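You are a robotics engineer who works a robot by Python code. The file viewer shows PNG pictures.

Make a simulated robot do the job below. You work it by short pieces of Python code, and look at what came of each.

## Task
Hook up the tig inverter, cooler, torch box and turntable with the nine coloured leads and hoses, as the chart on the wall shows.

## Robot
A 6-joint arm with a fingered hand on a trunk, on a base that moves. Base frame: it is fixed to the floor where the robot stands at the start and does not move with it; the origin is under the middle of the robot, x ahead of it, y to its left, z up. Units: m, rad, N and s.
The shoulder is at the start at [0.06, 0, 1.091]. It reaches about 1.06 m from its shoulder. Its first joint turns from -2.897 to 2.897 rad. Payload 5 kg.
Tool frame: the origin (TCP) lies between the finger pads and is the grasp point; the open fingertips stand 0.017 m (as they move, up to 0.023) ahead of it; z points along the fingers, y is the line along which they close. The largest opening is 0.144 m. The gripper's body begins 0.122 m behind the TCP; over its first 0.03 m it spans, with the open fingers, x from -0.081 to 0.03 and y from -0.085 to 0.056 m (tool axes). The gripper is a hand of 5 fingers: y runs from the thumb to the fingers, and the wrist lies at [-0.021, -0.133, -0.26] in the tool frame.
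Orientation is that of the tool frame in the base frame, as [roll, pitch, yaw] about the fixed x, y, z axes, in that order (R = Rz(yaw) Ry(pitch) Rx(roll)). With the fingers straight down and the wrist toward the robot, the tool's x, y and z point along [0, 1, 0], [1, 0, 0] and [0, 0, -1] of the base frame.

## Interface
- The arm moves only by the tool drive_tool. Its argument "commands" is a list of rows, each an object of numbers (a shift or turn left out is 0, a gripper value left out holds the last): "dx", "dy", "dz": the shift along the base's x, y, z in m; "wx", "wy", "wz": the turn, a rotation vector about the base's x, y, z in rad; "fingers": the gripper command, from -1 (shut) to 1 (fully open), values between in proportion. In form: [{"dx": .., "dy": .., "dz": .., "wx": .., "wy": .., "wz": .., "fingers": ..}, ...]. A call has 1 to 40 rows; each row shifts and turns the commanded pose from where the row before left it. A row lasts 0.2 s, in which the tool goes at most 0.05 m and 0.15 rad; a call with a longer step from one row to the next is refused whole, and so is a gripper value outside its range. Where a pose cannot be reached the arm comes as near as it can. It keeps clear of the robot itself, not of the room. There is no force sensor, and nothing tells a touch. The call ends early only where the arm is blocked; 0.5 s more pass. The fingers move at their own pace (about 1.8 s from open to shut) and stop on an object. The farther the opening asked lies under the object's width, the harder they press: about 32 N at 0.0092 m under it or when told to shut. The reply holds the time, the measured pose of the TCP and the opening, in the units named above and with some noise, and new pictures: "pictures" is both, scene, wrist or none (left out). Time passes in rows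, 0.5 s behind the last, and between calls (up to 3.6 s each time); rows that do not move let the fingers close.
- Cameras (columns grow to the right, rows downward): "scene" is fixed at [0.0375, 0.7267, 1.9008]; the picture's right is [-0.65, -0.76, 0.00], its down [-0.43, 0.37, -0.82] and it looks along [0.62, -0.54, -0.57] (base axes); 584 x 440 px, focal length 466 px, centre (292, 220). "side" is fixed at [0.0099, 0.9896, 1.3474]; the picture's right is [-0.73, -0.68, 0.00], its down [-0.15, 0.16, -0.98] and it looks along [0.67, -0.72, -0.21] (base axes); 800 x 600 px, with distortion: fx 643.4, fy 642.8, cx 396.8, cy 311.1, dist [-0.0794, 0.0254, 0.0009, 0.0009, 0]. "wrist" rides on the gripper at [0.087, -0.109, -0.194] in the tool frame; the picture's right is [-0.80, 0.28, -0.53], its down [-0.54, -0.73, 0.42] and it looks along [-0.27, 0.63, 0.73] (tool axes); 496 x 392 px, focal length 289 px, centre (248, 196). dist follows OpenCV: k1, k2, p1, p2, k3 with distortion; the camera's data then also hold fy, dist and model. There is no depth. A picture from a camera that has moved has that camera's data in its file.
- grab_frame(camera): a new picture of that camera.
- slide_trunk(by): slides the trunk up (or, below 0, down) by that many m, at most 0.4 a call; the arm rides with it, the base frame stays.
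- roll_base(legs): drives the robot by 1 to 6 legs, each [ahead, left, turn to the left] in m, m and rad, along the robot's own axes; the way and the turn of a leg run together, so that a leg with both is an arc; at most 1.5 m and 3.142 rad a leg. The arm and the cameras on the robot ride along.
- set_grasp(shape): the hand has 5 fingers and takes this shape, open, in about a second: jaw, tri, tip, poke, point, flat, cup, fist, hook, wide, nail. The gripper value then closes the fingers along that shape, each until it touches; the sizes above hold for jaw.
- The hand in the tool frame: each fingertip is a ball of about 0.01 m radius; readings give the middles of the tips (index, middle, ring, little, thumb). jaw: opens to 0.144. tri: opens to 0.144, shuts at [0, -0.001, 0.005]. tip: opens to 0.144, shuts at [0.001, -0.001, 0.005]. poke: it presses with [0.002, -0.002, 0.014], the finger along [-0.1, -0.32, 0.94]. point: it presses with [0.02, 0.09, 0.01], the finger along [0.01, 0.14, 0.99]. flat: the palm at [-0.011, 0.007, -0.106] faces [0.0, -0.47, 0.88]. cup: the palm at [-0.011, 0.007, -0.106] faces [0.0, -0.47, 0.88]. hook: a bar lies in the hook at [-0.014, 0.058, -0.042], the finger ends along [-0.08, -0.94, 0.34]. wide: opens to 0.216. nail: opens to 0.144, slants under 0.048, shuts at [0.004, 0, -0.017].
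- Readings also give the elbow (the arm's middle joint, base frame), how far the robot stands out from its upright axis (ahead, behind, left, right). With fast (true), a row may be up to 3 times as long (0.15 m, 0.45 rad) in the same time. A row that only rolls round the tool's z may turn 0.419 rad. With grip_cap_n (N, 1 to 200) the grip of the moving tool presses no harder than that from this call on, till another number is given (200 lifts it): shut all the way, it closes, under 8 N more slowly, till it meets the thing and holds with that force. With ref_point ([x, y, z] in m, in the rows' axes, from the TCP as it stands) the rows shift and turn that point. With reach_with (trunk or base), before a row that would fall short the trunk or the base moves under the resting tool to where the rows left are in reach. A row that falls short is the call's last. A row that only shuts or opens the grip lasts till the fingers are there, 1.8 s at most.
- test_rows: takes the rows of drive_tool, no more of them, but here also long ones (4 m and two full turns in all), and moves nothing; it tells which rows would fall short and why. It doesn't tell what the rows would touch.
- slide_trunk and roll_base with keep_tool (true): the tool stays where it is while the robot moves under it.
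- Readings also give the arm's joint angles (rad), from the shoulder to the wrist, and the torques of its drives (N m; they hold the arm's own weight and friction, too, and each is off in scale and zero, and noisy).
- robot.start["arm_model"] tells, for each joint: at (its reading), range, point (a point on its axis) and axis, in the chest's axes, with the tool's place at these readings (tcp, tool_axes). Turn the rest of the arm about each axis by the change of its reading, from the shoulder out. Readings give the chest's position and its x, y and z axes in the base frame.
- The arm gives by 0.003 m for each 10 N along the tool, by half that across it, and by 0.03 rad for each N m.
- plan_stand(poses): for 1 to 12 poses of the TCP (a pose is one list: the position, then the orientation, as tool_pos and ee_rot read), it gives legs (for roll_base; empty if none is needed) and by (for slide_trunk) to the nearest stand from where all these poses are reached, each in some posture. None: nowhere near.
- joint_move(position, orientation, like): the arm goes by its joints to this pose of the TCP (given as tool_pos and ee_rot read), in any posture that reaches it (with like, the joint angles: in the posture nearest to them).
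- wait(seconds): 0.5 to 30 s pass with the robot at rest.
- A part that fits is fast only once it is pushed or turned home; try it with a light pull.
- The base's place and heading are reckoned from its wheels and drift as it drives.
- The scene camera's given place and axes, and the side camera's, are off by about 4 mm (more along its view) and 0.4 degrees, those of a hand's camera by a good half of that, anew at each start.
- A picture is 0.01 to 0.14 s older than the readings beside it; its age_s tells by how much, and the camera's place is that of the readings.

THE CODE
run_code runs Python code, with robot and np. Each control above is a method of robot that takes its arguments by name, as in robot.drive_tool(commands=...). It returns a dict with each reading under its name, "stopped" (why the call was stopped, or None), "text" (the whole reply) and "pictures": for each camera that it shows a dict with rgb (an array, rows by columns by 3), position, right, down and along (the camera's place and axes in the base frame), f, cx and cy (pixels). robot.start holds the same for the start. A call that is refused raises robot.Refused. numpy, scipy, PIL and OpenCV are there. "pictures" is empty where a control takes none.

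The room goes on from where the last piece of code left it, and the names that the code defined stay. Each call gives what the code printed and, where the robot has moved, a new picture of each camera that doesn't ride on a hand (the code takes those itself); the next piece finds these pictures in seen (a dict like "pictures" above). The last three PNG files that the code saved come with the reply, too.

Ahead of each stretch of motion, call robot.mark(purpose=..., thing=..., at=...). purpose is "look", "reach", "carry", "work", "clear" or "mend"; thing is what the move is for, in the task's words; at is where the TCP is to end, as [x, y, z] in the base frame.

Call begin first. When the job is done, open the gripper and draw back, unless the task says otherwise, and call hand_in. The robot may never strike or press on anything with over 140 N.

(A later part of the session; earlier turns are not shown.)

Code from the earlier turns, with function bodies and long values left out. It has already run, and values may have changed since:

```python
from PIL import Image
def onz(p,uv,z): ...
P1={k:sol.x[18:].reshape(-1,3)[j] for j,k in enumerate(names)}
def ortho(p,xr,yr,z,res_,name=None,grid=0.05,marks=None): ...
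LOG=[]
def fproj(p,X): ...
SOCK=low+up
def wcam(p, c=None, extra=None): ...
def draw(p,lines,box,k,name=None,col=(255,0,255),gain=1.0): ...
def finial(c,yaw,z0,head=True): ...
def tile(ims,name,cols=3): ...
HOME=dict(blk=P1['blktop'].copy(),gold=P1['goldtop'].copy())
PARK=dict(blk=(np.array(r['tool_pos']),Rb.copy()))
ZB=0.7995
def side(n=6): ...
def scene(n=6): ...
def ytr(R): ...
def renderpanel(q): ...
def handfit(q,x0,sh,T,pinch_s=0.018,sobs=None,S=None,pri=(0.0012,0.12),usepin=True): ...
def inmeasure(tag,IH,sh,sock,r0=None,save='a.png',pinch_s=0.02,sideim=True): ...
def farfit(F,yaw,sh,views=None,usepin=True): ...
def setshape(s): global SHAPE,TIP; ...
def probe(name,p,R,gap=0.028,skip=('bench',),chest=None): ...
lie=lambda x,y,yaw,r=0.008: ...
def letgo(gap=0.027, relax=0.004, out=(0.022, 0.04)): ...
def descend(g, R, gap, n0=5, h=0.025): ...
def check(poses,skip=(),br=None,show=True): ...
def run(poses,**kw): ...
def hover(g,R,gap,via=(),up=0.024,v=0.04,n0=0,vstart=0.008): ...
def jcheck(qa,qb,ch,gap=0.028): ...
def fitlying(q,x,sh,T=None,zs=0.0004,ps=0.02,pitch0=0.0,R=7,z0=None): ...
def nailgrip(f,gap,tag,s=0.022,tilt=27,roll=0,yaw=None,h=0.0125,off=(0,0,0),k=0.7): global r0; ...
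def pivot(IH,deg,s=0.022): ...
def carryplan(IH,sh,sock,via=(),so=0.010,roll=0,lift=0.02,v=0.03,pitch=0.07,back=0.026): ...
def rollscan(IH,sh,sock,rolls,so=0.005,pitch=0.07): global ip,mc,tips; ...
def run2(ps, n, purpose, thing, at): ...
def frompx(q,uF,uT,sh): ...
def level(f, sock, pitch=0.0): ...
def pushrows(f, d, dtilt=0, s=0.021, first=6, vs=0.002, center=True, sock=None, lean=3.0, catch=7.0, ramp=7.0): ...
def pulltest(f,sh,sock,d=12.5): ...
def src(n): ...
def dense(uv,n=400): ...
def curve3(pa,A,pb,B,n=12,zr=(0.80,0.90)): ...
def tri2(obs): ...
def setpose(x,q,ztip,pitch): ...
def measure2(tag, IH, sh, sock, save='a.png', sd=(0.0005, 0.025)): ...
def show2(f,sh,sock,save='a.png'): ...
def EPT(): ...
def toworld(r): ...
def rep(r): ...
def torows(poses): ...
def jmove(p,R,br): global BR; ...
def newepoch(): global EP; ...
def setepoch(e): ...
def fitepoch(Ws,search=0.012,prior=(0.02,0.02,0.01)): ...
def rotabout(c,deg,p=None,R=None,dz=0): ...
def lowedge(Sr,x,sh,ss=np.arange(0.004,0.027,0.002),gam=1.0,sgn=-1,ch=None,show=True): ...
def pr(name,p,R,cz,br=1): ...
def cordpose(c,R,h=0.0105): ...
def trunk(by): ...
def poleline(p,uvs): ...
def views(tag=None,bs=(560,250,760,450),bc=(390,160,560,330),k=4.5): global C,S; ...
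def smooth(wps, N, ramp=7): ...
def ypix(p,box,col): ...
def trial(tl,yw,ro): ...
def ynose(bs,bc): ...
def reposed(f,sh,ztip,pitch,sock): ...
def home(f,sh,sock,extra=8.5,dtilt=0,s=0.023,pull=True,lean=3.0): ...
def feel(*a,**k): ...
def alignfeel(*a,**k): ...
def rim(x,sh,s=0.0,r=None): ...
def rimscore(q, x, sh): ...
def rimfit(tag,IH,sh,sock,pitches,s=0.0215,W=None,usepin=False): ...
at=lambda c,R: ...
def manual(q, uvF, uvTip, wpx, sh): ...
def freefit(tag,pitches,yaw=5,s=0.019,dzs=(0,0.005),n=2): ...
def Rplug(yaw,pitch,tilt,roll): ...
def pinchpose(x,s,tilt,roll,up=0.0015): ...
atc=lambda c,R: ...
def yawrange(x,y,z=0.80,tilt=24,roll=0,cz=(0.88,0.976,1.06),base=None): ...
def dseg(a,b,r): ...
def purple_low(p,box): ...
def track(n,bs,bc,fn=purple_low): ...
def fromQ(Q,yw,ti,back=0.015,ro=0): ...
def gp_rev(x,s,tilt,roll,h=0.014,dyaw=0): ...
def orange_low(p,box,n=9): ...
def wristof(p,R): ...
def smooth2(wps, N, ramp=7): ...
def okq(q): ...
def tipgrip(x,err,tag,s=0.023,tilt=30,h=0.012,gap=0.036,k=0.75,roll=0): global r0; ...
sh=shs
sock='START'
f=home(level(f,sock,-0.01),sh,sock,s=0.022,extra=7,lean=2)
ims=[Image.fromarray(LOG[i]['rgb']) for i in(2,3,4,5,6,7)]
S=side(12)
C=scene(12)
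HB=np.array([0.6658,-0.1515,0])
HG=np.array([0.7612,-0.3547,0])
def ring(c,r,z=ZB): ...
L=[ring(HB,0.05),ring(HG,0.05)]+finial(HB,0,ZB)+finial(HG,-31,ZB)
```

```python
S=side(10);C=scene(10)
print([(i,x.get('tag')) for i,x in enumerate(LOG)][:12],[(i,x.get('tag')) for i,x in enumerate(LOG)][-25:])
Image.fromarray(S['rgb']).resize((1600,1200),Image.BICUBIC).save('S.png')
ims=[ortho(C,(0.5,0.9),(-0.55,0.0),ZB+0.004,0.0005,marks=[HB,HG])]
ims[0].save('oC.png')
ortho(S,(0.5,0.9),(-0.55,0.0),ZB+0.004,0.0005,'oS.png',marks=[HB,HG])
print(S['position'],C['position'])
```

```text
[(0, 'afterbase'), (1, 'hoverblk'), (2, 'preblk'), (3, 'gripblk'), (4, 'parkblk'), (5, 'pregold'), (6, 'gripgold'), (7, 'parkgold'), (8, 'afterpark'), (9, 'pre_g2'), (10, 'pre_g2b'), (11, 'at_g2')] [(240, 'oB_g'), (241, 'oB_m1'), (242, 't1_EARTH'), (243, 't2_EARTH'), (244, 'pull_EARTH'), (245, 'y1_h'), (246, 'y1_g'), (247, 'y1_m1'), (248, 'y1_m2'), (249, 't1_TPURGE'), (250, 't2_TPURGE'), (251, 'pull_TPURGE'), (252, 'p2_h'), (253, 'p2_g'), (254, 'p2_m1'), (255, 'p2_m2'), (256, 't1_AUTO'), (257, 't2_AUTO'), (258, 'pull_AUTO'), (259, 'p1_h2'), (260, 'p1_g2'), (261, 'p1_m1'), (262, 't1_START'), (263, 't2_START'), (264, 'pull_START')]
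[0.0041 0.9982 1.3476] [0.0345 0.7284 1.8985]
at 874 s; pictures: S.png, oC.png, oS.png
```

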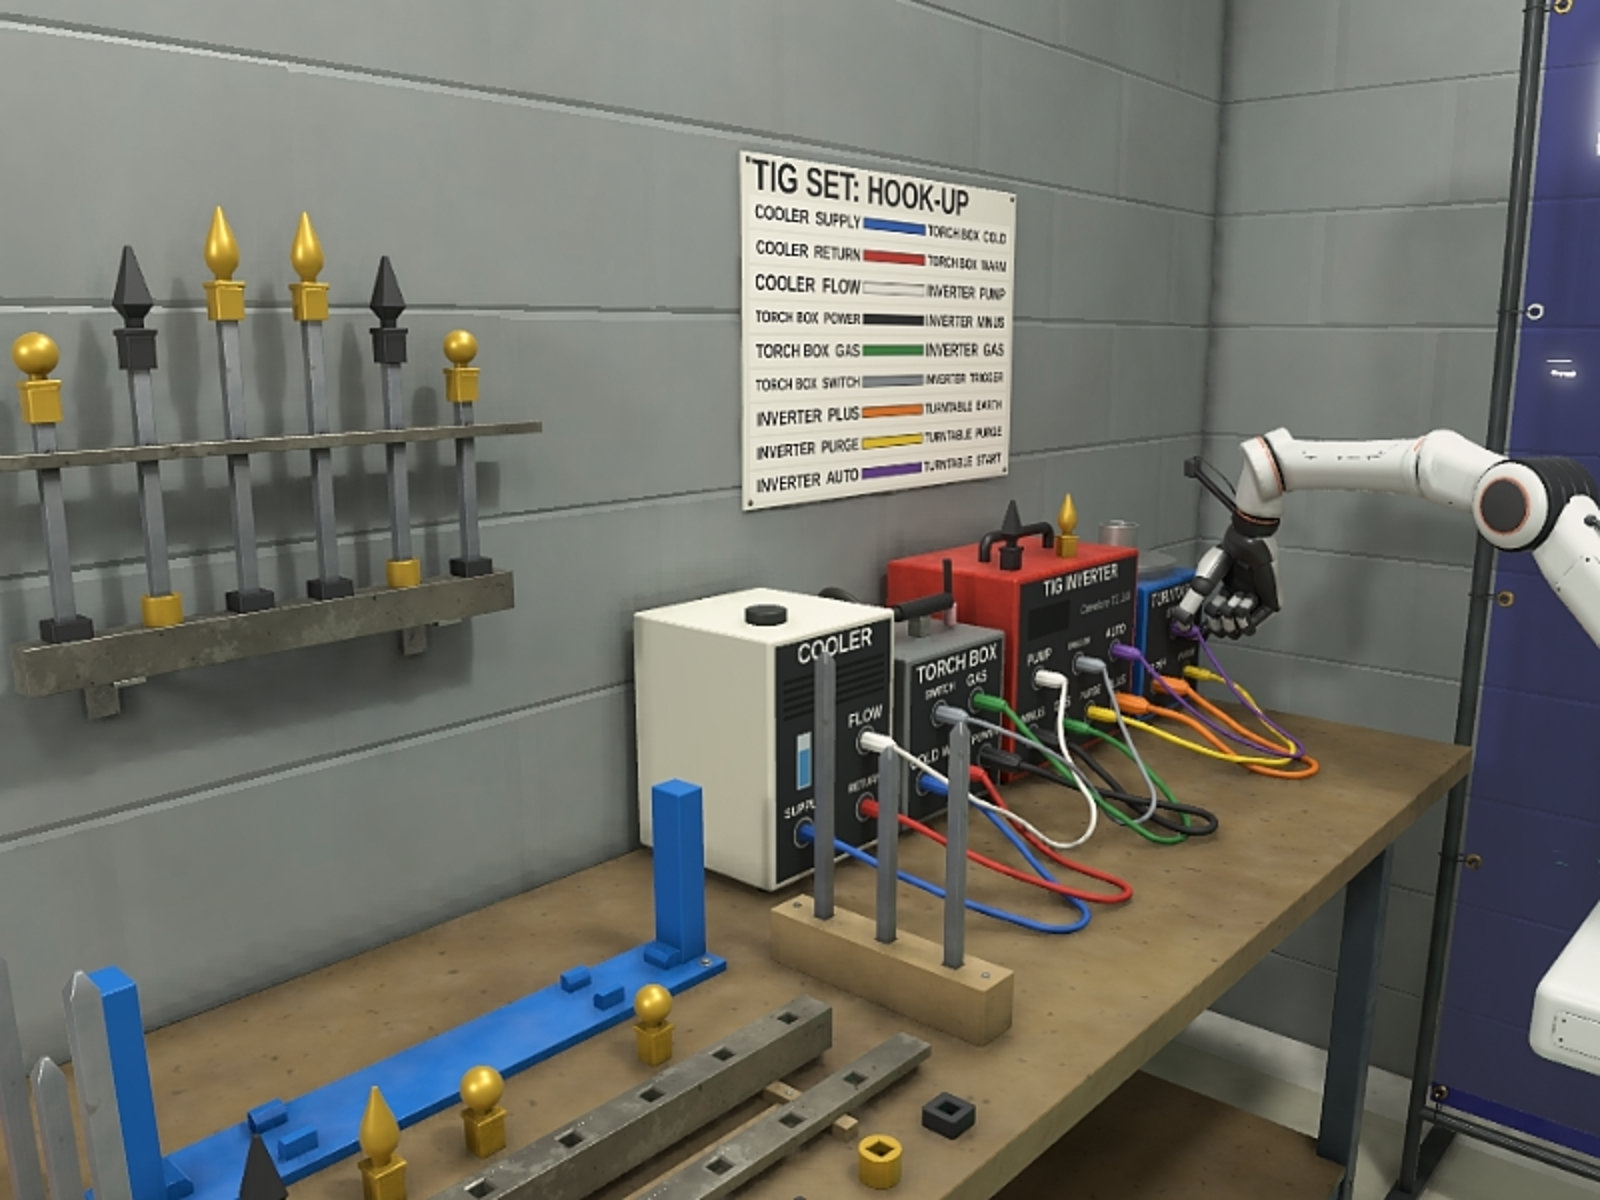

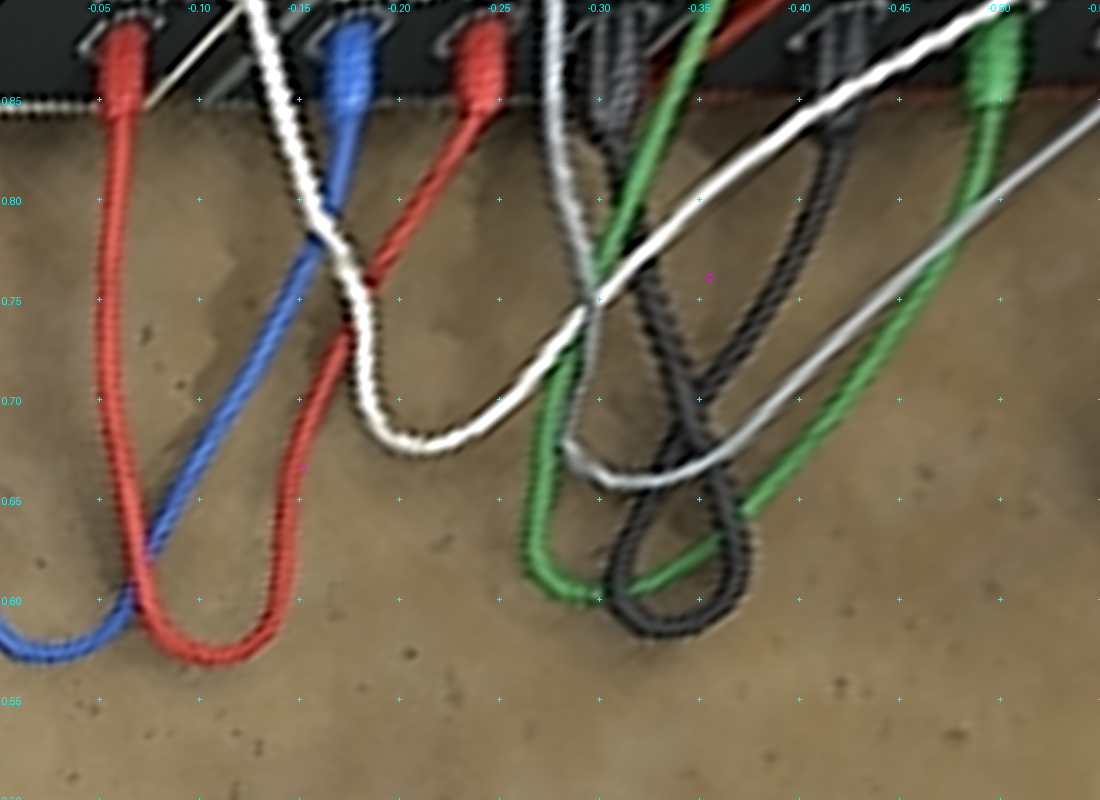

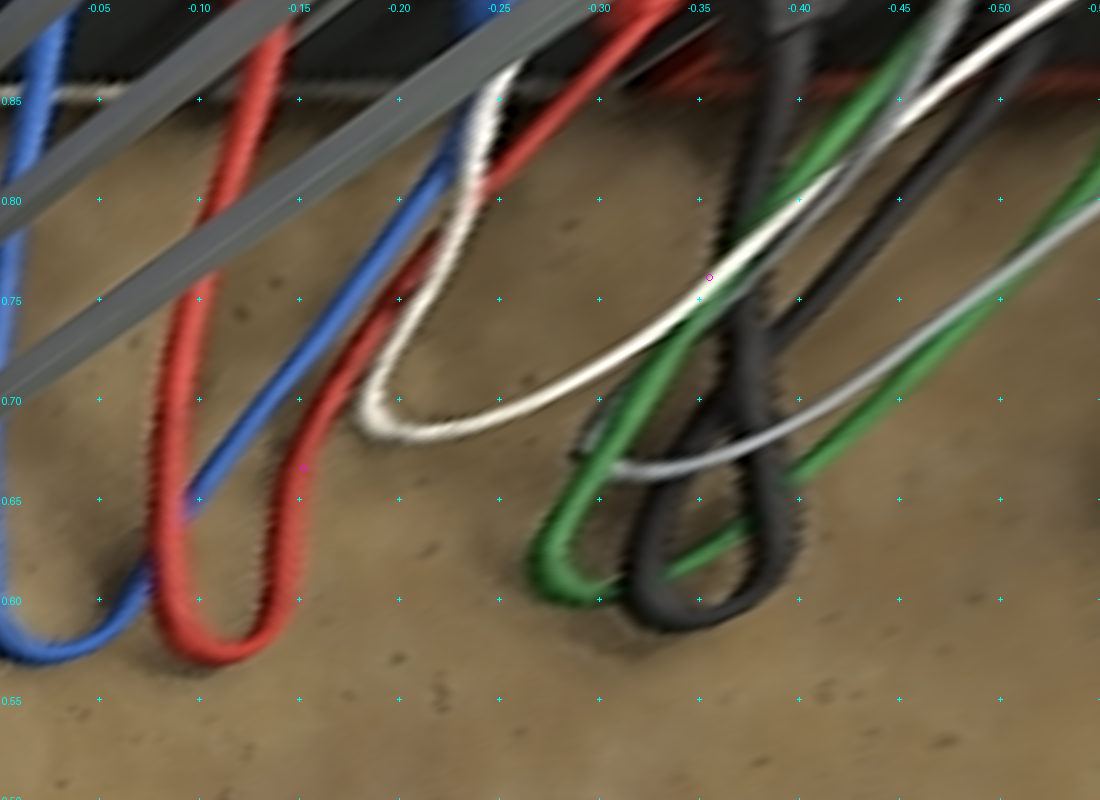

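```python
tags={x.get('tag'):i for i,x in enumerate(LOG)}
ims=[]
for i in range(225,265):
    W=LOG[i]
    if 'raw' not in W: continue
    q=wcam(W);uv=fproj(q,np.array([[0.7612,-0.3547,ZB],[0.6658,-0.1515,ZB]]));z=(np.array([[0.7612,-0.3547,ZB],[0.6658,-0.1515,ZB]])-q['position'])@q['along']
    print(i,W['tag'],q['position'].round(3),uv.round(),z.round(2))
```

```text
225 oA_g2 [0.801 0.647 1.011] [[ 918. 1110.]
 [ 952. 1463.]] [0.25 0.16]
228 back0 [ 0.221 -0.404  1.646] [[ 50. 205.]
 [ 27. 124.]] [0.83 0.77]
229 back1 [ 0.559 -0.711  1.494] [[-260. -118.]
 [-462. -462.]] [0.35 0.26]
230 back2 [ 0.584 -0.667  1.028] [[238.  83.]
 [165. -34.]] [0.4  0.43]
231 back3 [ 0.732 -0.496  1.293] [[ 201.  624.]
 [ 361. 1192.]] [0.29 0.17]
232 back4 [ 0.731 -0.497  1.069] [[   162.    916.]
 [ -4059. -23565.]] [ 0.11 -0.01]
233 oA_g3 [ 0.731 -0.479  1.031] [[  130.   928.]
 [ -447. -4192.]] [ 0.1  -0.03]
234 oA_m1 [ 0.775 -0.503  1.092] [[ 177.  664.]
 [ 192. 2609.]] [0.17 0.06]
235 oA_m2 [ 0.801 -0.503  1.092] [[ 142.  655.]
 [  13. 2344.]] [0.17 0.06]
236 t1_PLUS [ 0.806 -0.505  1.091] [[ 149.  665.]
 [  27. 2425.]] [0.17 0.06]
237 t2_PLUS [ 0.828 -0.505  1.092] [[ 181.  676.]
 [ 133. 2371.]] [0.17 0.06]
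238 pull_PLUS [ 0.822 -0.504  1.093] [[ 175.  672.]
 [ 102. 2396.]] [0.17 0.06]
239 oB_h [ 0.653 -0.657  1.067] [[ -411.   579.]
 [-4655.  3878.]] [0.15 0.03]
240 oB_g [ 0.656 -0.648  1.034] [[ -658.   768.]
 [ 4535. -3423.]] [ 0.1  -0.03]
241 oB_m1 [ 0.795 -0.636  1.093] [[   47.  1148.]
 [-1180. 16089.]] [0.12 0.01]
242 t1_EARTH [ 0.805 -0.635  1.097] [[   76.  1128.]
 [ -616. 11969.]] [0.12 0.01]
243 t2_EARTH [ 0.824 -0.635  1.099] [[  122.  1134.]
 [ -126. 10264.]] [0.12 0.02]
244 pull_EARTH [ 0.819 -0.635  1.096] [[  108.  1160.]
 [ -432. 14958.]] [0.12 0.01]
245 y1_h [ 0.421 -0.23   1.035] [[423. 176.]
 [249. 151.]] [0.37 0.34]
246 y1_g [ 0.418 -0.224  1.01 ] [[433. 157.]
 [252. 134.]] [0.35 0.33]
247 y1_m1 [ 0.804 -0.791  1.088] [[  47. 1016.]
 [  -8. 1973.]] [0.17 0.11]
248 y1_m2 [ 0.827 -0.792  1.086] [[  24.  992.]
 [ -41. 1805.]] [0.17 0.13]
249 t1_TPURGE [ 0.836 -0.792  1.084] [[  37. 1008.]
 [ -24. 1842.]] [0.17 0.12]
250 t2_TPURGE [ 0.848 -0.792  1.089] [[  65.  995.]
 [  22. 1787.]] [0.18 0.13]
251 pull_TPURGE [ 0.847 -0.792  1.088] [[  60. 1001.]
 [  11. 1811.]] [0.18 0.13]
252 p2_h [ 0.405 -0.463  1.034] [[295. 107.]
 [140.  72.]] [0.42 0.41]
253 p2_g [ 0.403 -0.454  1.009] [[303.  93.]
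 [140.  56.]] [0.4  0.39]
254 p2_m1 [ 0.819 -0.578  1.16 ] [[213. 443.]
 [219. 689.]] [0.32 0.29]
255 p2_m2 [ 0.817 -0.58   1.162] [[232. 448.]
 [256. 696.]] [0.32 0.29]
256 t1_AUTO [ 0.823 -0.582  1.162] [[238. 451.]
 [263. 699.]] [0.32 0.29]
257 t2_AUTO [ 0.833 -0.58   1.162] [[248. 452.]
 [276. 698.]] [0.32 0.29]
258 pull_AUTO [ 0.831 -0.581  1.162] [[243. 453.]
 [269. 701.]] [0.32 0.29]
259 p1_h2 [ 0.732 -0.807  1.034] [[1599. 1676.]
 [2088. 1529.]] [0.07 0.09]
260 p1_g2 [ 0.73  -0.807  1.009] [[2282. 2377.]
 [2855. 2059.]] [0.05 0.06]
261 p1_m1 [ 0.819 -0.754  1.161] [[ 159.  673.]
 [ 174. 1027.]] [0.28 0.24]
262 t1_START [ 0.83  -0.755  1.163] [[ 170.  676.]
 [ 186. 1028.]] [0.28 0.24]
263 t2_START [ 0.838 -0.755  1.163] [[ 184.  677.]
 [ 205. 1025.]] [0.28 0.24]
264 pull_START [ 0.836 -0.755  1.161] [[ 178.  678.]
 [ 197. 1030.]] [0.28 0.24]
at 874 s; pictures: none, as the robot has not moved
```

```python
for i,nm in((252,'a.png'),(245,'b.png')):
    q=wcam(LOG[i]);L=finial(HG,-31,ZB)+finial(HB,0,ZB)+[ring(HG,0.05),ring(HB,0.05)]
    draw(q,L,(0,0,496,300),3,nm)
q=wcam(LOG[228]);draw(q,L,(0,60,200,300),5,'c.png')
```

```text
at 874 s; pictures: a.png, b.png, c.png
```

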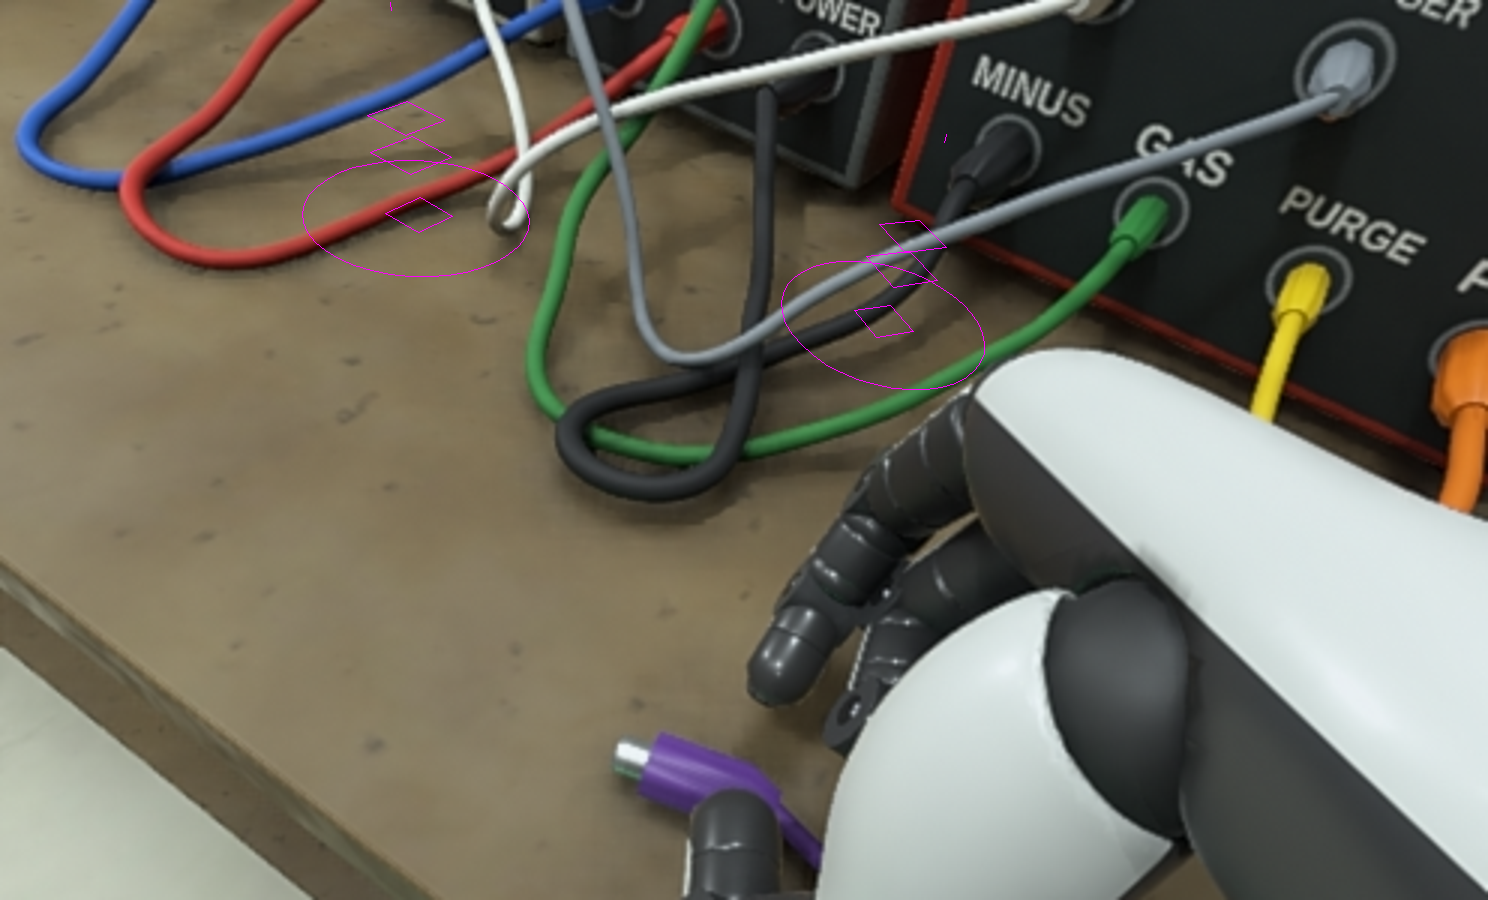

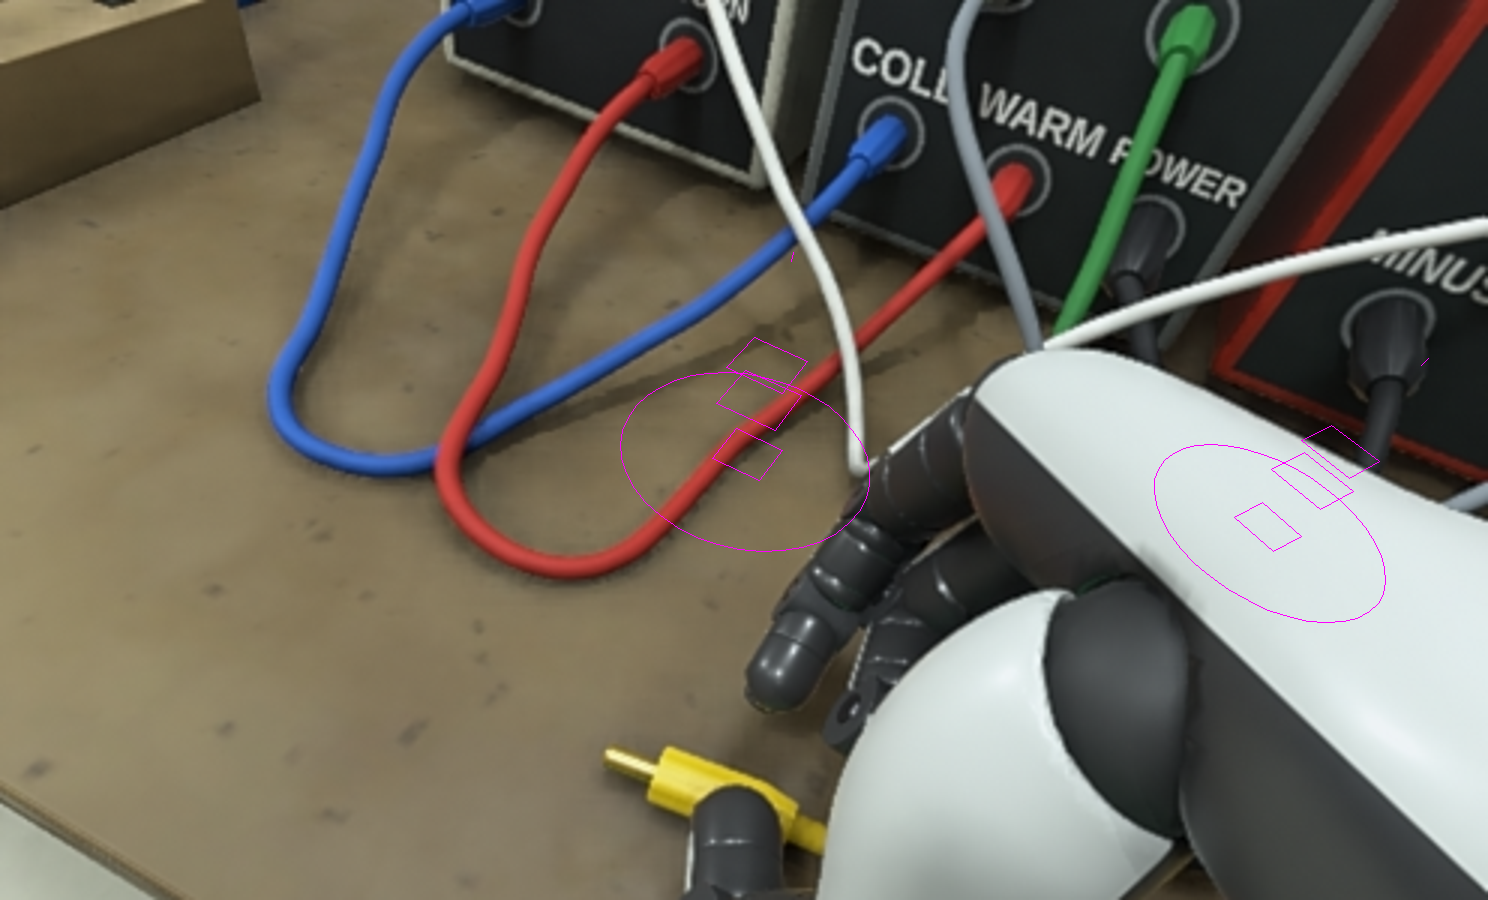

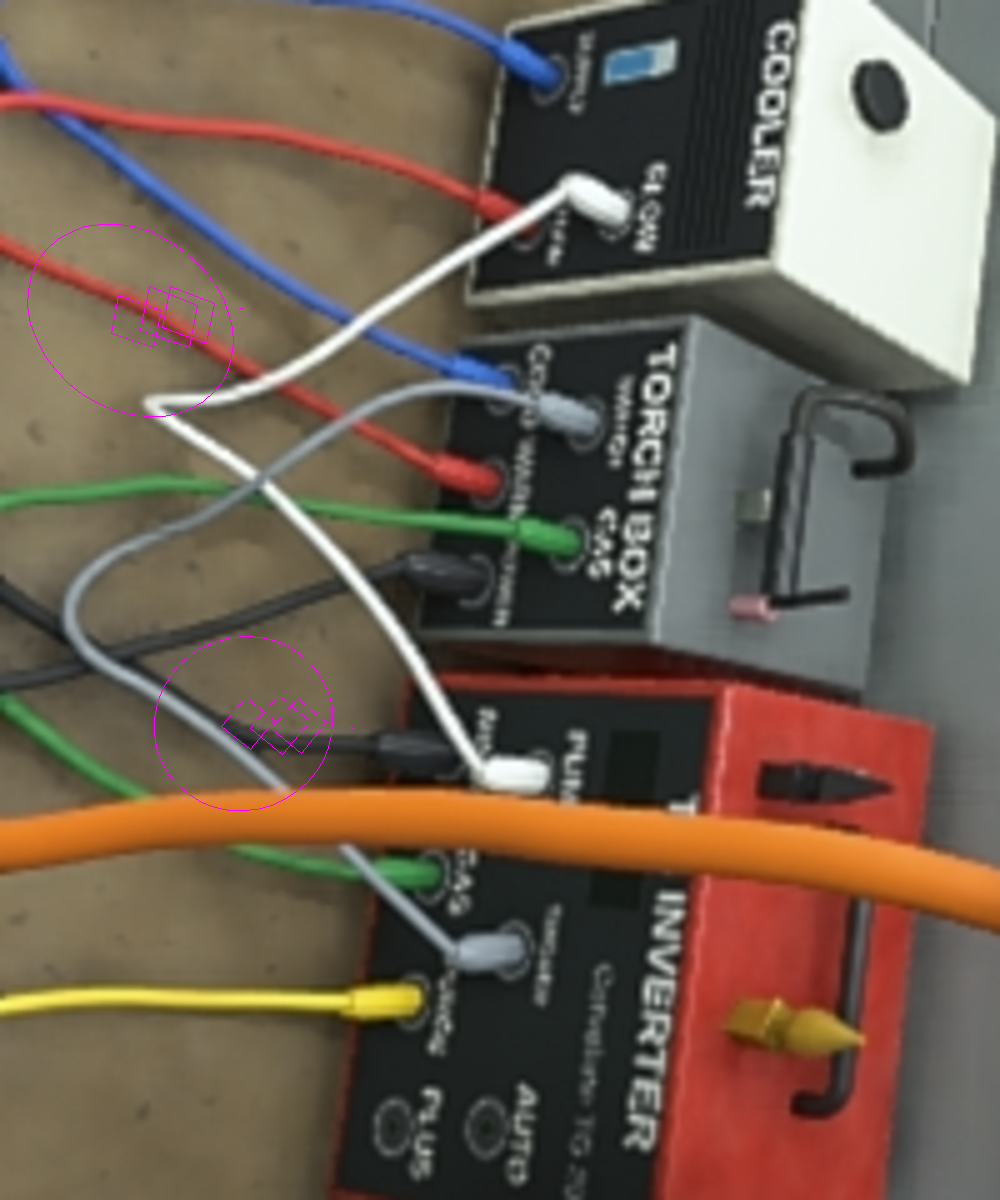

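```python
def o2uv(p,pts,xr=(0.5,0.9),yr=(-0.55,0.0),z=ZB+0.004,rs=0.0005):
    a=np.array(pts,float);return fproj(p,np.c_[xr[1]-a[:,1]*rs,yr[1]-a[:,0]*rs,np.full(len(a),z)])
cC=dict(white=[(985,10),(900,58),(830,105),(760,152),(700,200),(640,262),(590,312),(540,370),(490,420),(450,442),(420,447),(385,435),(365,400),(360,350),(355,295),(335,245),(310,205),(285,125),(255,10)],
black=[(838,130),(822,200),(795,260),(760,320),(715,385),(680,440),(650,500),(625,560),(620,595),(640,622),(670,630),(710,615),(735,580),(738,540),(720,490),(700,430),(680,370),(650,295),(630,230),(612,160)],
green=[(715,0),(685,70),(655,145),(625,215),(600,275),(570,350),(552,400),(545,470),(538,530),(545,570),(575,592),(610,593),(660,578),(720,545),(770,495),(830,420),(880,355),(930,285),(965,220),(985,160),(992,120)][::-1],
grey=[(555,0),(555,100),(565,190),(583,260),(592,310),(588,360),(575,410),(568,440),(580,465),(620,482),(660,480),(710,463),(750,430),(810,370),(880,300),(950,235),(1020,170),(1100,105)][::-1],
red=[(478,115),(440,175),(400,235),(375,280),(345,335),(315,400),(295,460),(285,530),(280,590),(262,635),(220,657),(180,650),(150,620),(135,560)],
blue=[(345,120),(335,200),(310,255),(270,330),(225,410),(185,485),(155,545),(125,605),(90,645),(50,655)])
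cW=dict(white=[(1070,8),(950,30),(850,50),(750,73),(650,102),(580,127),(530,160),(500,195),(497,215),(513,222),(525,205),(523,150),(513,90),(497,45),(483,5)],
grey=[(1335,98),(1250,128),(1150,163),(1050,195),(950,235),(870,272),(800,305),(750,340),(700,358),(665,350),(643,320),(635,260),(622,180),(600,90),(572,10)],
black=[(960,190),(938,235),(905,283),(860,315),(800,342),(740,368),(680,385),(620,397),(580,415),(568,440),(590,472),(650,490),(700,480),(735,440),(748,370),(758,290),(765,180),(767,95)],
green=[(1125,250),(1090,290),(1040,330),(960,378),(880,412),(800,438),(720,453),(650,450),(595,435),(550,400),(535,355),(548,300),(570,220),(600,165),(640,120),(675,60),(705,5)],
red=[(675,38),(610,92),(545,138),(480,170),(400,205),(320,240),(250,260),(190,252),(145,222),(130,190),(150,160)],
blue=[(555,10),(490,48),(420,82),(330,118),(240,148),(170,170),(100,180)])
Q=wcam(LOG[252])
def dpmatch(pa,A,pb,B,n=60,zr=(0.801,0.945)):
    # monotone matching along both curves, with a smooth height
    A=dense(A,n);B=dense(B,500);zs=np.arange(zr[0],zr[1],0.0005)
    X=np.array([[onz(pa,uv,zr[0]),onz(pa,uv,zr[1])] for uv in A]);t=(zs-zr[0])/(zr[1]-zr[0]);XX=X[:,0,None]*(1-t)[None,:,None]+X[:,1,None]*t[None,:,None]
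    D=np.zeros((n,len(zs)))
    for i in range(n):
        U=fproj(pb,XX[i]);D[i]=np.minimum(np.linalg.norm(U[:,None]-B[None],axis=2).min(1),4)**2
    acc=D[0].copy();bk=[];T=((zs[:,None]-zs[None])/0.004)**2
    for i in range(1,n):
        M=acc[None,:]+T*0.5;j=M.argmin(1);bk.append(j);acc=M.min(1)+D[i]
    j=acc.argmin();js=[j]
    for b in bk[::-1]:j=b[j];js.append(j)
    js=js[::-1];return np.array([np.r_[XX[i,j],np.sqrt(D[i,j])] for i,j in enumerate(js)])
CORD={}
np.set_printoptions(linewidth=200,suppress=True)
for k in cC:
    X=dpmatch(C,o2uv(C,cC[k]),Q,np.array(cW[k])/3);CORD[k]=X;print(k);print(X[::3].round(3).T)
L=[CORD[k][:,:3] for k in CORD]
draw(S,L,(420,320,640,480),6,'a.png');draw(wcam(LOG[228]),L,(0,60,200,300),5,'c.png');draw(wcam(LOG[245]),L,(0,0,496,300),3,'b.png')
```

```text
white
[[ 0.801  0.789  0.775  0.761  0.745  0.725  0.707  0.688  0.672  0.664  0.673  0.69   0.711  0.733  0.757  0.781  0.805  0.831  0.856  0.882]
 [-0.359 -0.335 -0.313 -0.291 -0.271 -0.255 -0.239 -0.225 -0.215 -0.204 -0.192 -0.179 -0.172 -0.168 -0.164 -0.157 -0.15  -0.146 -0.141 -0.135]
 [ 0.923  0.913  0.904  0.894  0.885  0.877  0.869  0.86   0.848  0.831  0.812  0.81   0.814  0.816  0.815  0.81   0.805  0.801  0.801  0.801]
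 [ 0.224  0.187  0.156  0.233  0.278  0.269  0.232  0.154  0.253  0.114  1.535  0.152  0.229  0.332  0.121  0.24   0.244  0.15   2.824  4.   ]]
black
[[ 0.795  0.771  0.75   0.728  0.705  0.681  0.656  0.629  0.602  0.583  0.587  0.61   0.633  0.653  0.673  0.693  0.714  0.734  0.753  0.773]
 [-0.361 -0.363 -0.365 -0.359 -0.348 -0.336 -0.324 -0.311 -0.303 -0.313 -0.345 -0.358 -0.353 -0.342 -0.331 -0.319 -0.307 -0.295 -0.282 -0.269]
 [ 0.858  0.85   0.837  0.826  0.818  0.811  0.808  0.81   0.811  0.813  0.811  0.814  0.816  0.818  0.823  0.827  0.83   0.834  0.84   0.847]
 [ 3.425  0.08   0.187  0.284  0.093  0.179  0.276  0.198  0.171  0.431  0.123  0.231  0.305  0.209  0.292  0.313  0.15   0.148  0.192  0.043]]
green
[[ 0.8    0.772  0.745  0.721  0.697  0.673  0.649  0.626  0.611  0.604  0.612  0.631  0.65   0.669  0.689  0.711  0.731  0.749  0.776  0.807]
 [-0.436 -0.433 -0.428 -0.419 -0.406 -0.391 -0.375 -0.356 -0.33  -0.298 -0.27  -0.258 -0.25  -0.241 -0.238 -0.24  -0.239 -0.237 -0.245 -0.257]
 [ 0.857  0.853  0.846  0.837  0.828  0.821  0.815  0.809  0.803  0.801  0.806  0.816  0.828  0.839  0.851  0.862  0.875  0.89   0.895  0.895]
 [ 0.33   0.319  0.381  0.279  0.147  0.206  0.074  0.363  0.196  0.342  0.381  0.308  0.206  0.211  0.391  0.022  0.281  0.233  4.     4.   ]]
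grey
[[ 0.773  0.757  0.739  0.722  0.706  0.689  0.673  0.659  0.653  0.655  0.666  0.679  0.688  0.697  0.706  0.723  0.743  0.765  0.788  0.811]
 [-0.432 -0.414 -0.399 -0.384 -0.371 -0.358 -0.346 -0.336 -0.321 -0.299 -0.281 -0.267 -0.251 -0.233 -0.213 -0.202 -0.198 -0.195 -0.193 -0.193]
 [ 0.904  0.894  0.885  0.875  0.864  0.855  0.844  0.831  0.818  0.812  0.811  0.825  0.849  0.871  0.889  0.895  0.895  0.895  0.895  0.895]
 [ 0.253  0.386  0.081  0.319  0.171  0.327  0.197  0.228  0.197  0.196  0.386  0.189  0.106  0.002  0.168  4.     4.     4.     4.     4.   ]]
red
[[ 0.802  0.789  0.775  0.762  0.747  0.731  0.716  0.699  0.683  0.666  0.649  0.632  0.616  0.599  0.582  0.572  0.573  0.579  0.591  0.605]
 [-0.191 -0.186 -0.181 -0.175 -0.17  -0.165 -0.159 -0.154 -0.149 -0.146 -0.145 -0.143 -0.143 -0.14  -0.131 -0.111 -0.093 -0.077 -0.067 -0.062]
 [ 0.858  0.849  0.84   0.831  0.824  0.818  0.813  0.809  0.806  0.804  0.802  0.802  0.801  0.801  0.801  0.803  0.804  0.809  0.811  0.812]
 [ 0.263  0.279  0.179  0.161  0.109  0.217  0.207  0.179  0.25   0.09   0.279  0.191  0.246  0.144  0.102  0.146  0.116  0.052  0.171  4.   ]]
blue
[[ 0.801  0.786  0.773  0.76   0.748  0.735  0.723  0.711  0.699  0.687  0.675  0.663  0.651  0.639  0.627  0.615  0.603  0.591  0.581  0.574]
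 [-0.129 -0.131 -0.13  -0.127 -0.123 -0.119 -0.115 -0.11  -0.105 -0.099 -0.094 -0.089 -0.084 -0.079 -0.074 -0.07  -0.065 -0.058 -0.05  -0.037]
 [ 0.856  0.855  0.852  0.848  0.844  0.84   0.835  0.831  0.827  0.824  0.82   0.817  0.815  0.812  0.81   0.807  0.805  0.803  0.801  0.801]
 [ 4.     0.475  0.15   0.159  0.272  0.132  0.247  0.158  0.271  0.164  0.276  0.278  0.152  0.232  0.254  0.076  0.129  0.062  0.572  4.   ]]
at 874 s; pictures: a.png, c.png, b.png
```

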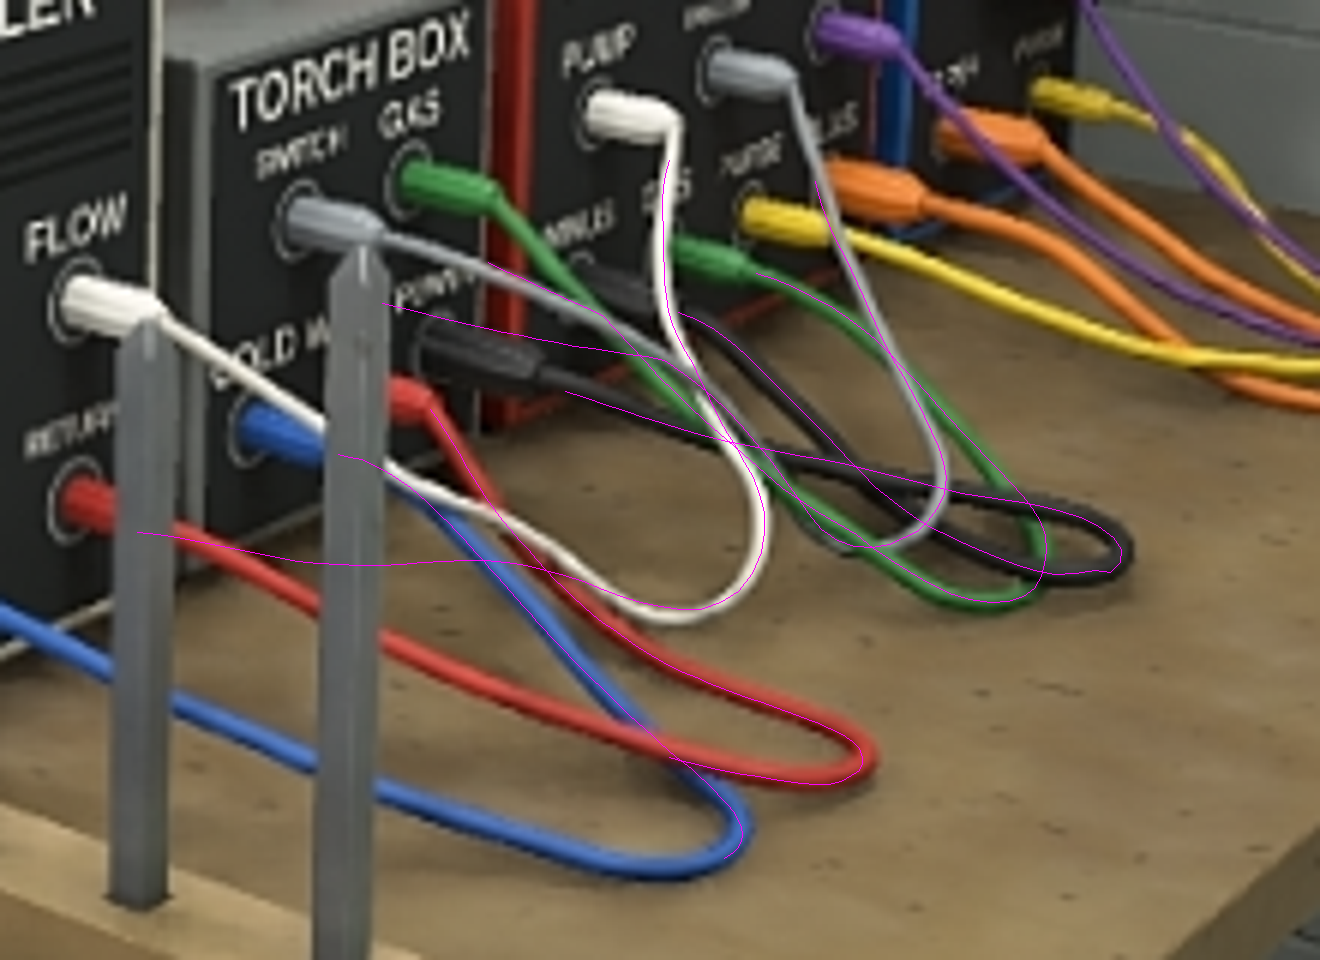

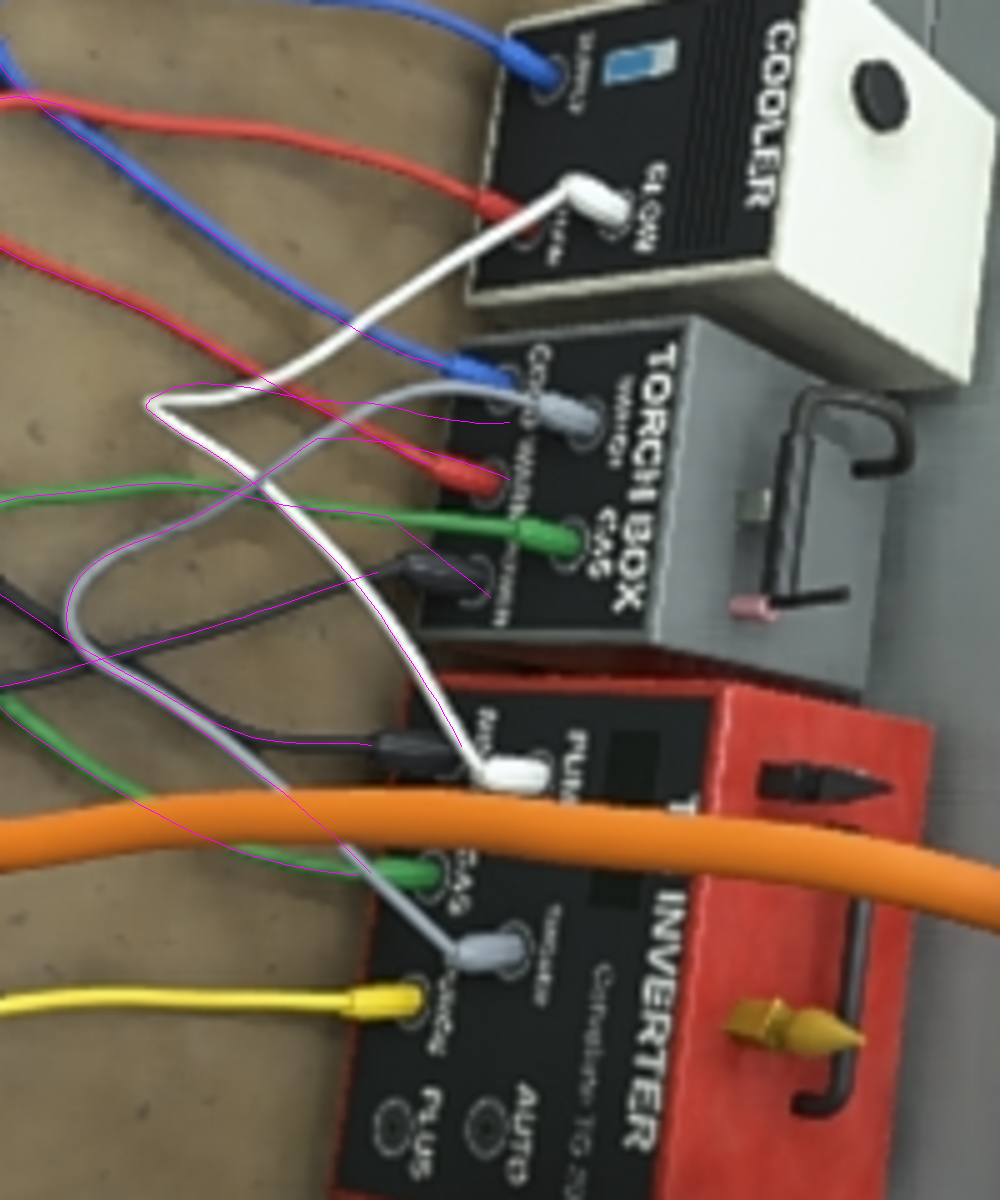

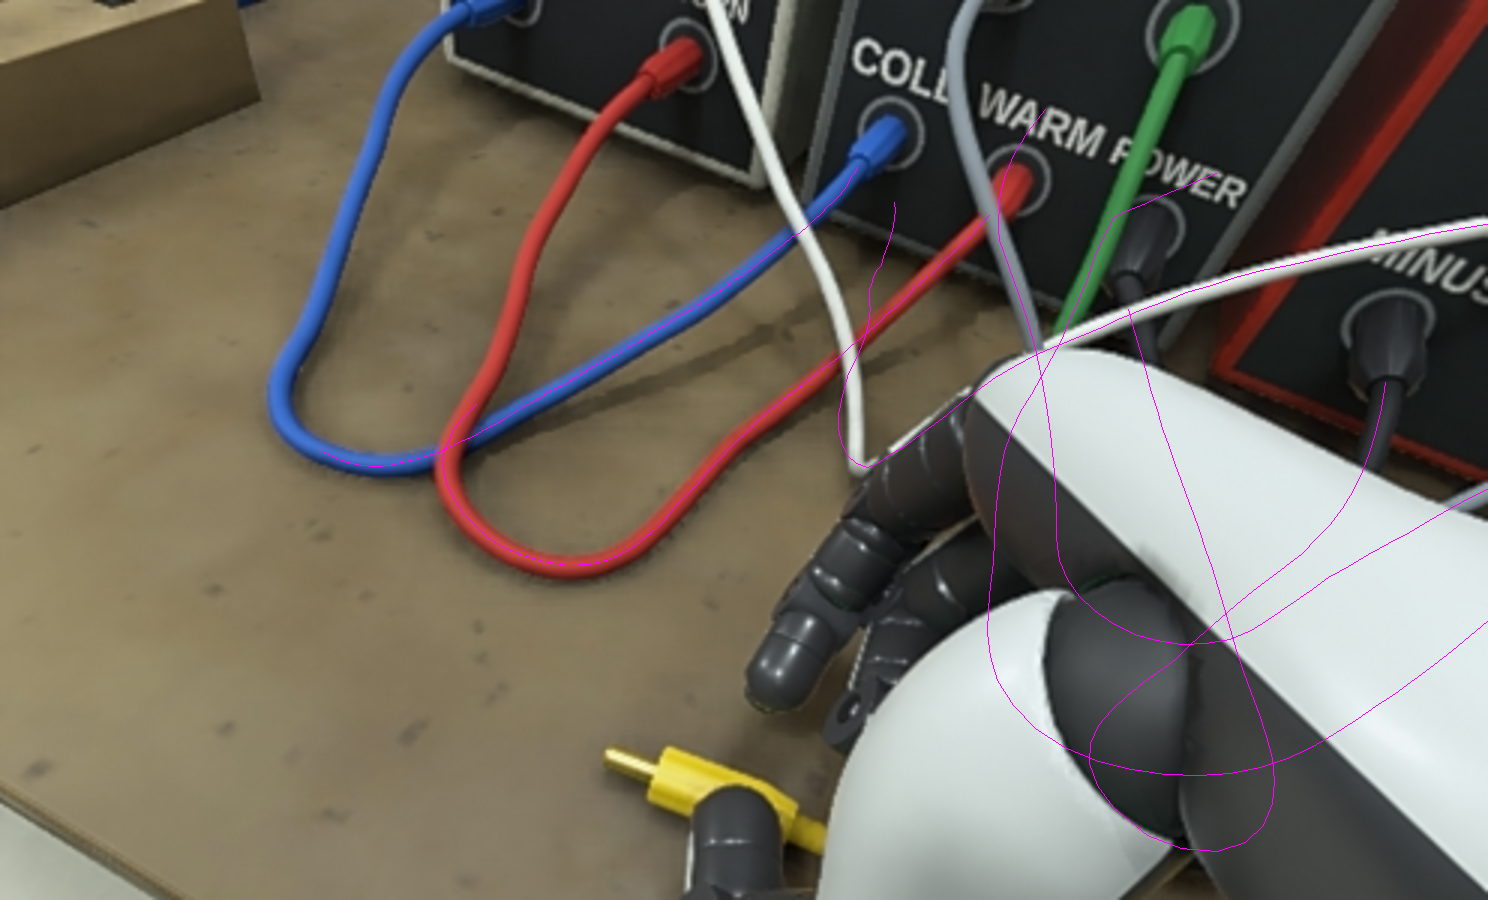

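```python
Q2=wcam(LOG[228]);t2=lambda a:np.array(a)/5+[0,60]
c2=dict(white=[(478,775),(440,705),(400,640),(340,560),(270,490),(200,440),(165,417),(150,405),(165,402),(190,402),(240,395),(300,365),(360,325),(450,265),(565,190)],
grey=[(455,955),(400,900),(340,845),(250,760),(170,705),(100,660),(70,620),(85,580),(130,550),(200,522),(260,480),(330,432),(400,397),(460,387),(540,403)],
greenT=[(0,500),(90,492),(170,483),(250,495),(330,510),(420,520),(520,530)])
cC['white']+=[]
wl=dpmatch(C,o2uv(C,cC['white'][9:]),Q2,t2(c2['white'][7:]),n=30);print(wl[::2].round(3).T)
gl=dpmatch(C,o2uv(C,cC['grey'][11:]),Q2,t2(c2['grey'][6:]),n=30);print(gl[::2].round(3).T)
gt=dpmatch(C,o2uv(C,cC['green'][13:]),Q2,t2(c2['greenT']),n=30);print(gt[::2].round(3).T)
draw(S,[wl[:,:3],gl[:,:3],gt[:,:3]],(420,320,640,480),6,'a.png');draw(wcam(LOG[245]),[wl[:,:3],gl[:,:3],gt[:,:3]],(0,0,496,300),3,'b.png')
print({k:v.round(3) for k,v in P1.items()})
```

```text
[[ 0.663  0.672  0.685  0.701  0.715  0.725  0.733  0.741  0.75   0.759  0.767  0.774  0.781  0.788  0.796]
 [-0.202 -0.196 -0.189 -0.183 -0.176 -0.165 -0.152 -0.137 -0.123 -0.108 -0.094 -0.08  -0.066 -0.052 -0.039]
 [ 0.83   0.813  0.804  0.802  0.808  0.82   0.834  0.845  0.853  0.86   0.871  0.883  0.897  0.91   0.92 ]
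 [ 0.565  0.39   0.209  0.185  0.146  0.084  0.017  0.092  0.038  0.049  0.167  0.101  0.063  0.019  0.204]]
[[ 0.681  0.688  0.693  0.697  0.702  0.707  0.714  0.721  0.728  0.736  0.745  0.755  0.765  0.777  0.789]
 [-0.266 -0.259 -0.249 -0.236 -0.224 -0.212 -0.202 -0.192 -0.183 -0.175 -0.169 -0.164 -0.16  -0.158 -0.156]
 [ 0.826  0.838  0.852  0.867  0.88   0.89   0.898  0.905  0.911  0.917  0.922  0.927  0.931  0.933  0.935]
 [ 0.386  0.143  0.079  0.028  0.101  0.025  0.018  0.107  0.134  0.105  0.12   0.097  0.082  0.12   0.1  ]]
[[ 0.65   0.661  0.671  0.681  0.692  0.703  0.714  0.725  0.735  0.745  0.755  0.765  0.775  0.785  0.795]
 [-0.249 -0.244 -0.24  -0.239 -0.238 -0.238 -0.239 -0.239 -0.239 -0.238 -0.237 -0.236 -0.235 -0.233 -0.232]
 [ 0.829  0.834  0.84   0.847  0.853  0.859  0.865  0.872  0.879  0.886  0.894  0.902  0.91   0.918  0.926]
 [ 0.161  0.132  0.072  0.056  0.019  0.068  0.095  0.074  0.078  0.091  0.074  0.039  0.087  0.064  0.102]]
{'SUPPLY': array([0.838, 0.08 , 0.859]), 'FLOW': array([ 0.839, -0.021,  0.934]), 'RETURN': array([ 0.839, -0.021,  0.859]), 'SWITCH': array([ 0.841, -0.156,  0.934]), 'TGAS': array([ 0.842, -0.231,  0.934]), 'COLD': array([ 0.841, -0.129,  0.859]), 'POWER': array([ 0.843, -0.253,  0.859]), 'PUMP': array([ 0.844, -0.371,  0.934]), 'TRIGGER': array([ 0.846, -0.471,  0.934]), 'AUTO': array([ 0.847, -0.571,  0.934]), 'MINUS': array([ 0.844, -0.361,  0.859]), 'IGAS': array([ 0.845, -0.434,  0.859]), 'IPURGE': array([ 0.846, -0.508,  0.859]), 'PLUS': array([ 0.847, -0.581,  0.859]), 'START': array([ 0.85 , -0.757,  0.934]), 'EARTH': array([ 0.849, -0.707,  0.859]), 'TPURGE': array([ 0.851, -0.807,  0.859]), 'b1tip': array([ 0.779, -0.01 ,  0.807]), 'b2tip': array([ 0.775, -0.06 ,  0.808]), 'g1tip': array([ 0.782, -0.121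,  0.808]), 'g2tip': array([ 0.785, -0.176,  0.808]), 'r1tip': array([ 0.777, -0.217,  0.808]), 'r2tip': array([ 0.791, -0.27 ,  0.809]), 'k1tip': array([ 0.73 , -0.435,  0.811]), 'k2tip': array([ 0.746, -0.493,  0.81 ]), 'goldtop': array([ 0.761, -0.355,  0.885]), 'blktop': array([ 0.666, -0.151,  0.887]), 'WARM': array([ 0.842, -0.191,  0.859]), 'o1tip': array([0.992, 0.554, 0.812]), 'o2tip': array([0.941, 0.54 , 0.81 ]), 'scr1': array([0.737, 0.199, 0.85 ]), 'scr2': array([0.533, 0.197, 0.851]), 'scr3': array([0.774, 0.28 , 0.811]), 'ball': array([0.704, 0.402, 0.846]), 'h1': array([0.613, 0.346, 0.845]), 'h2': array([0.611, 0.417, 0.846])}
at 874 s; pictures: a.png, b.png
```

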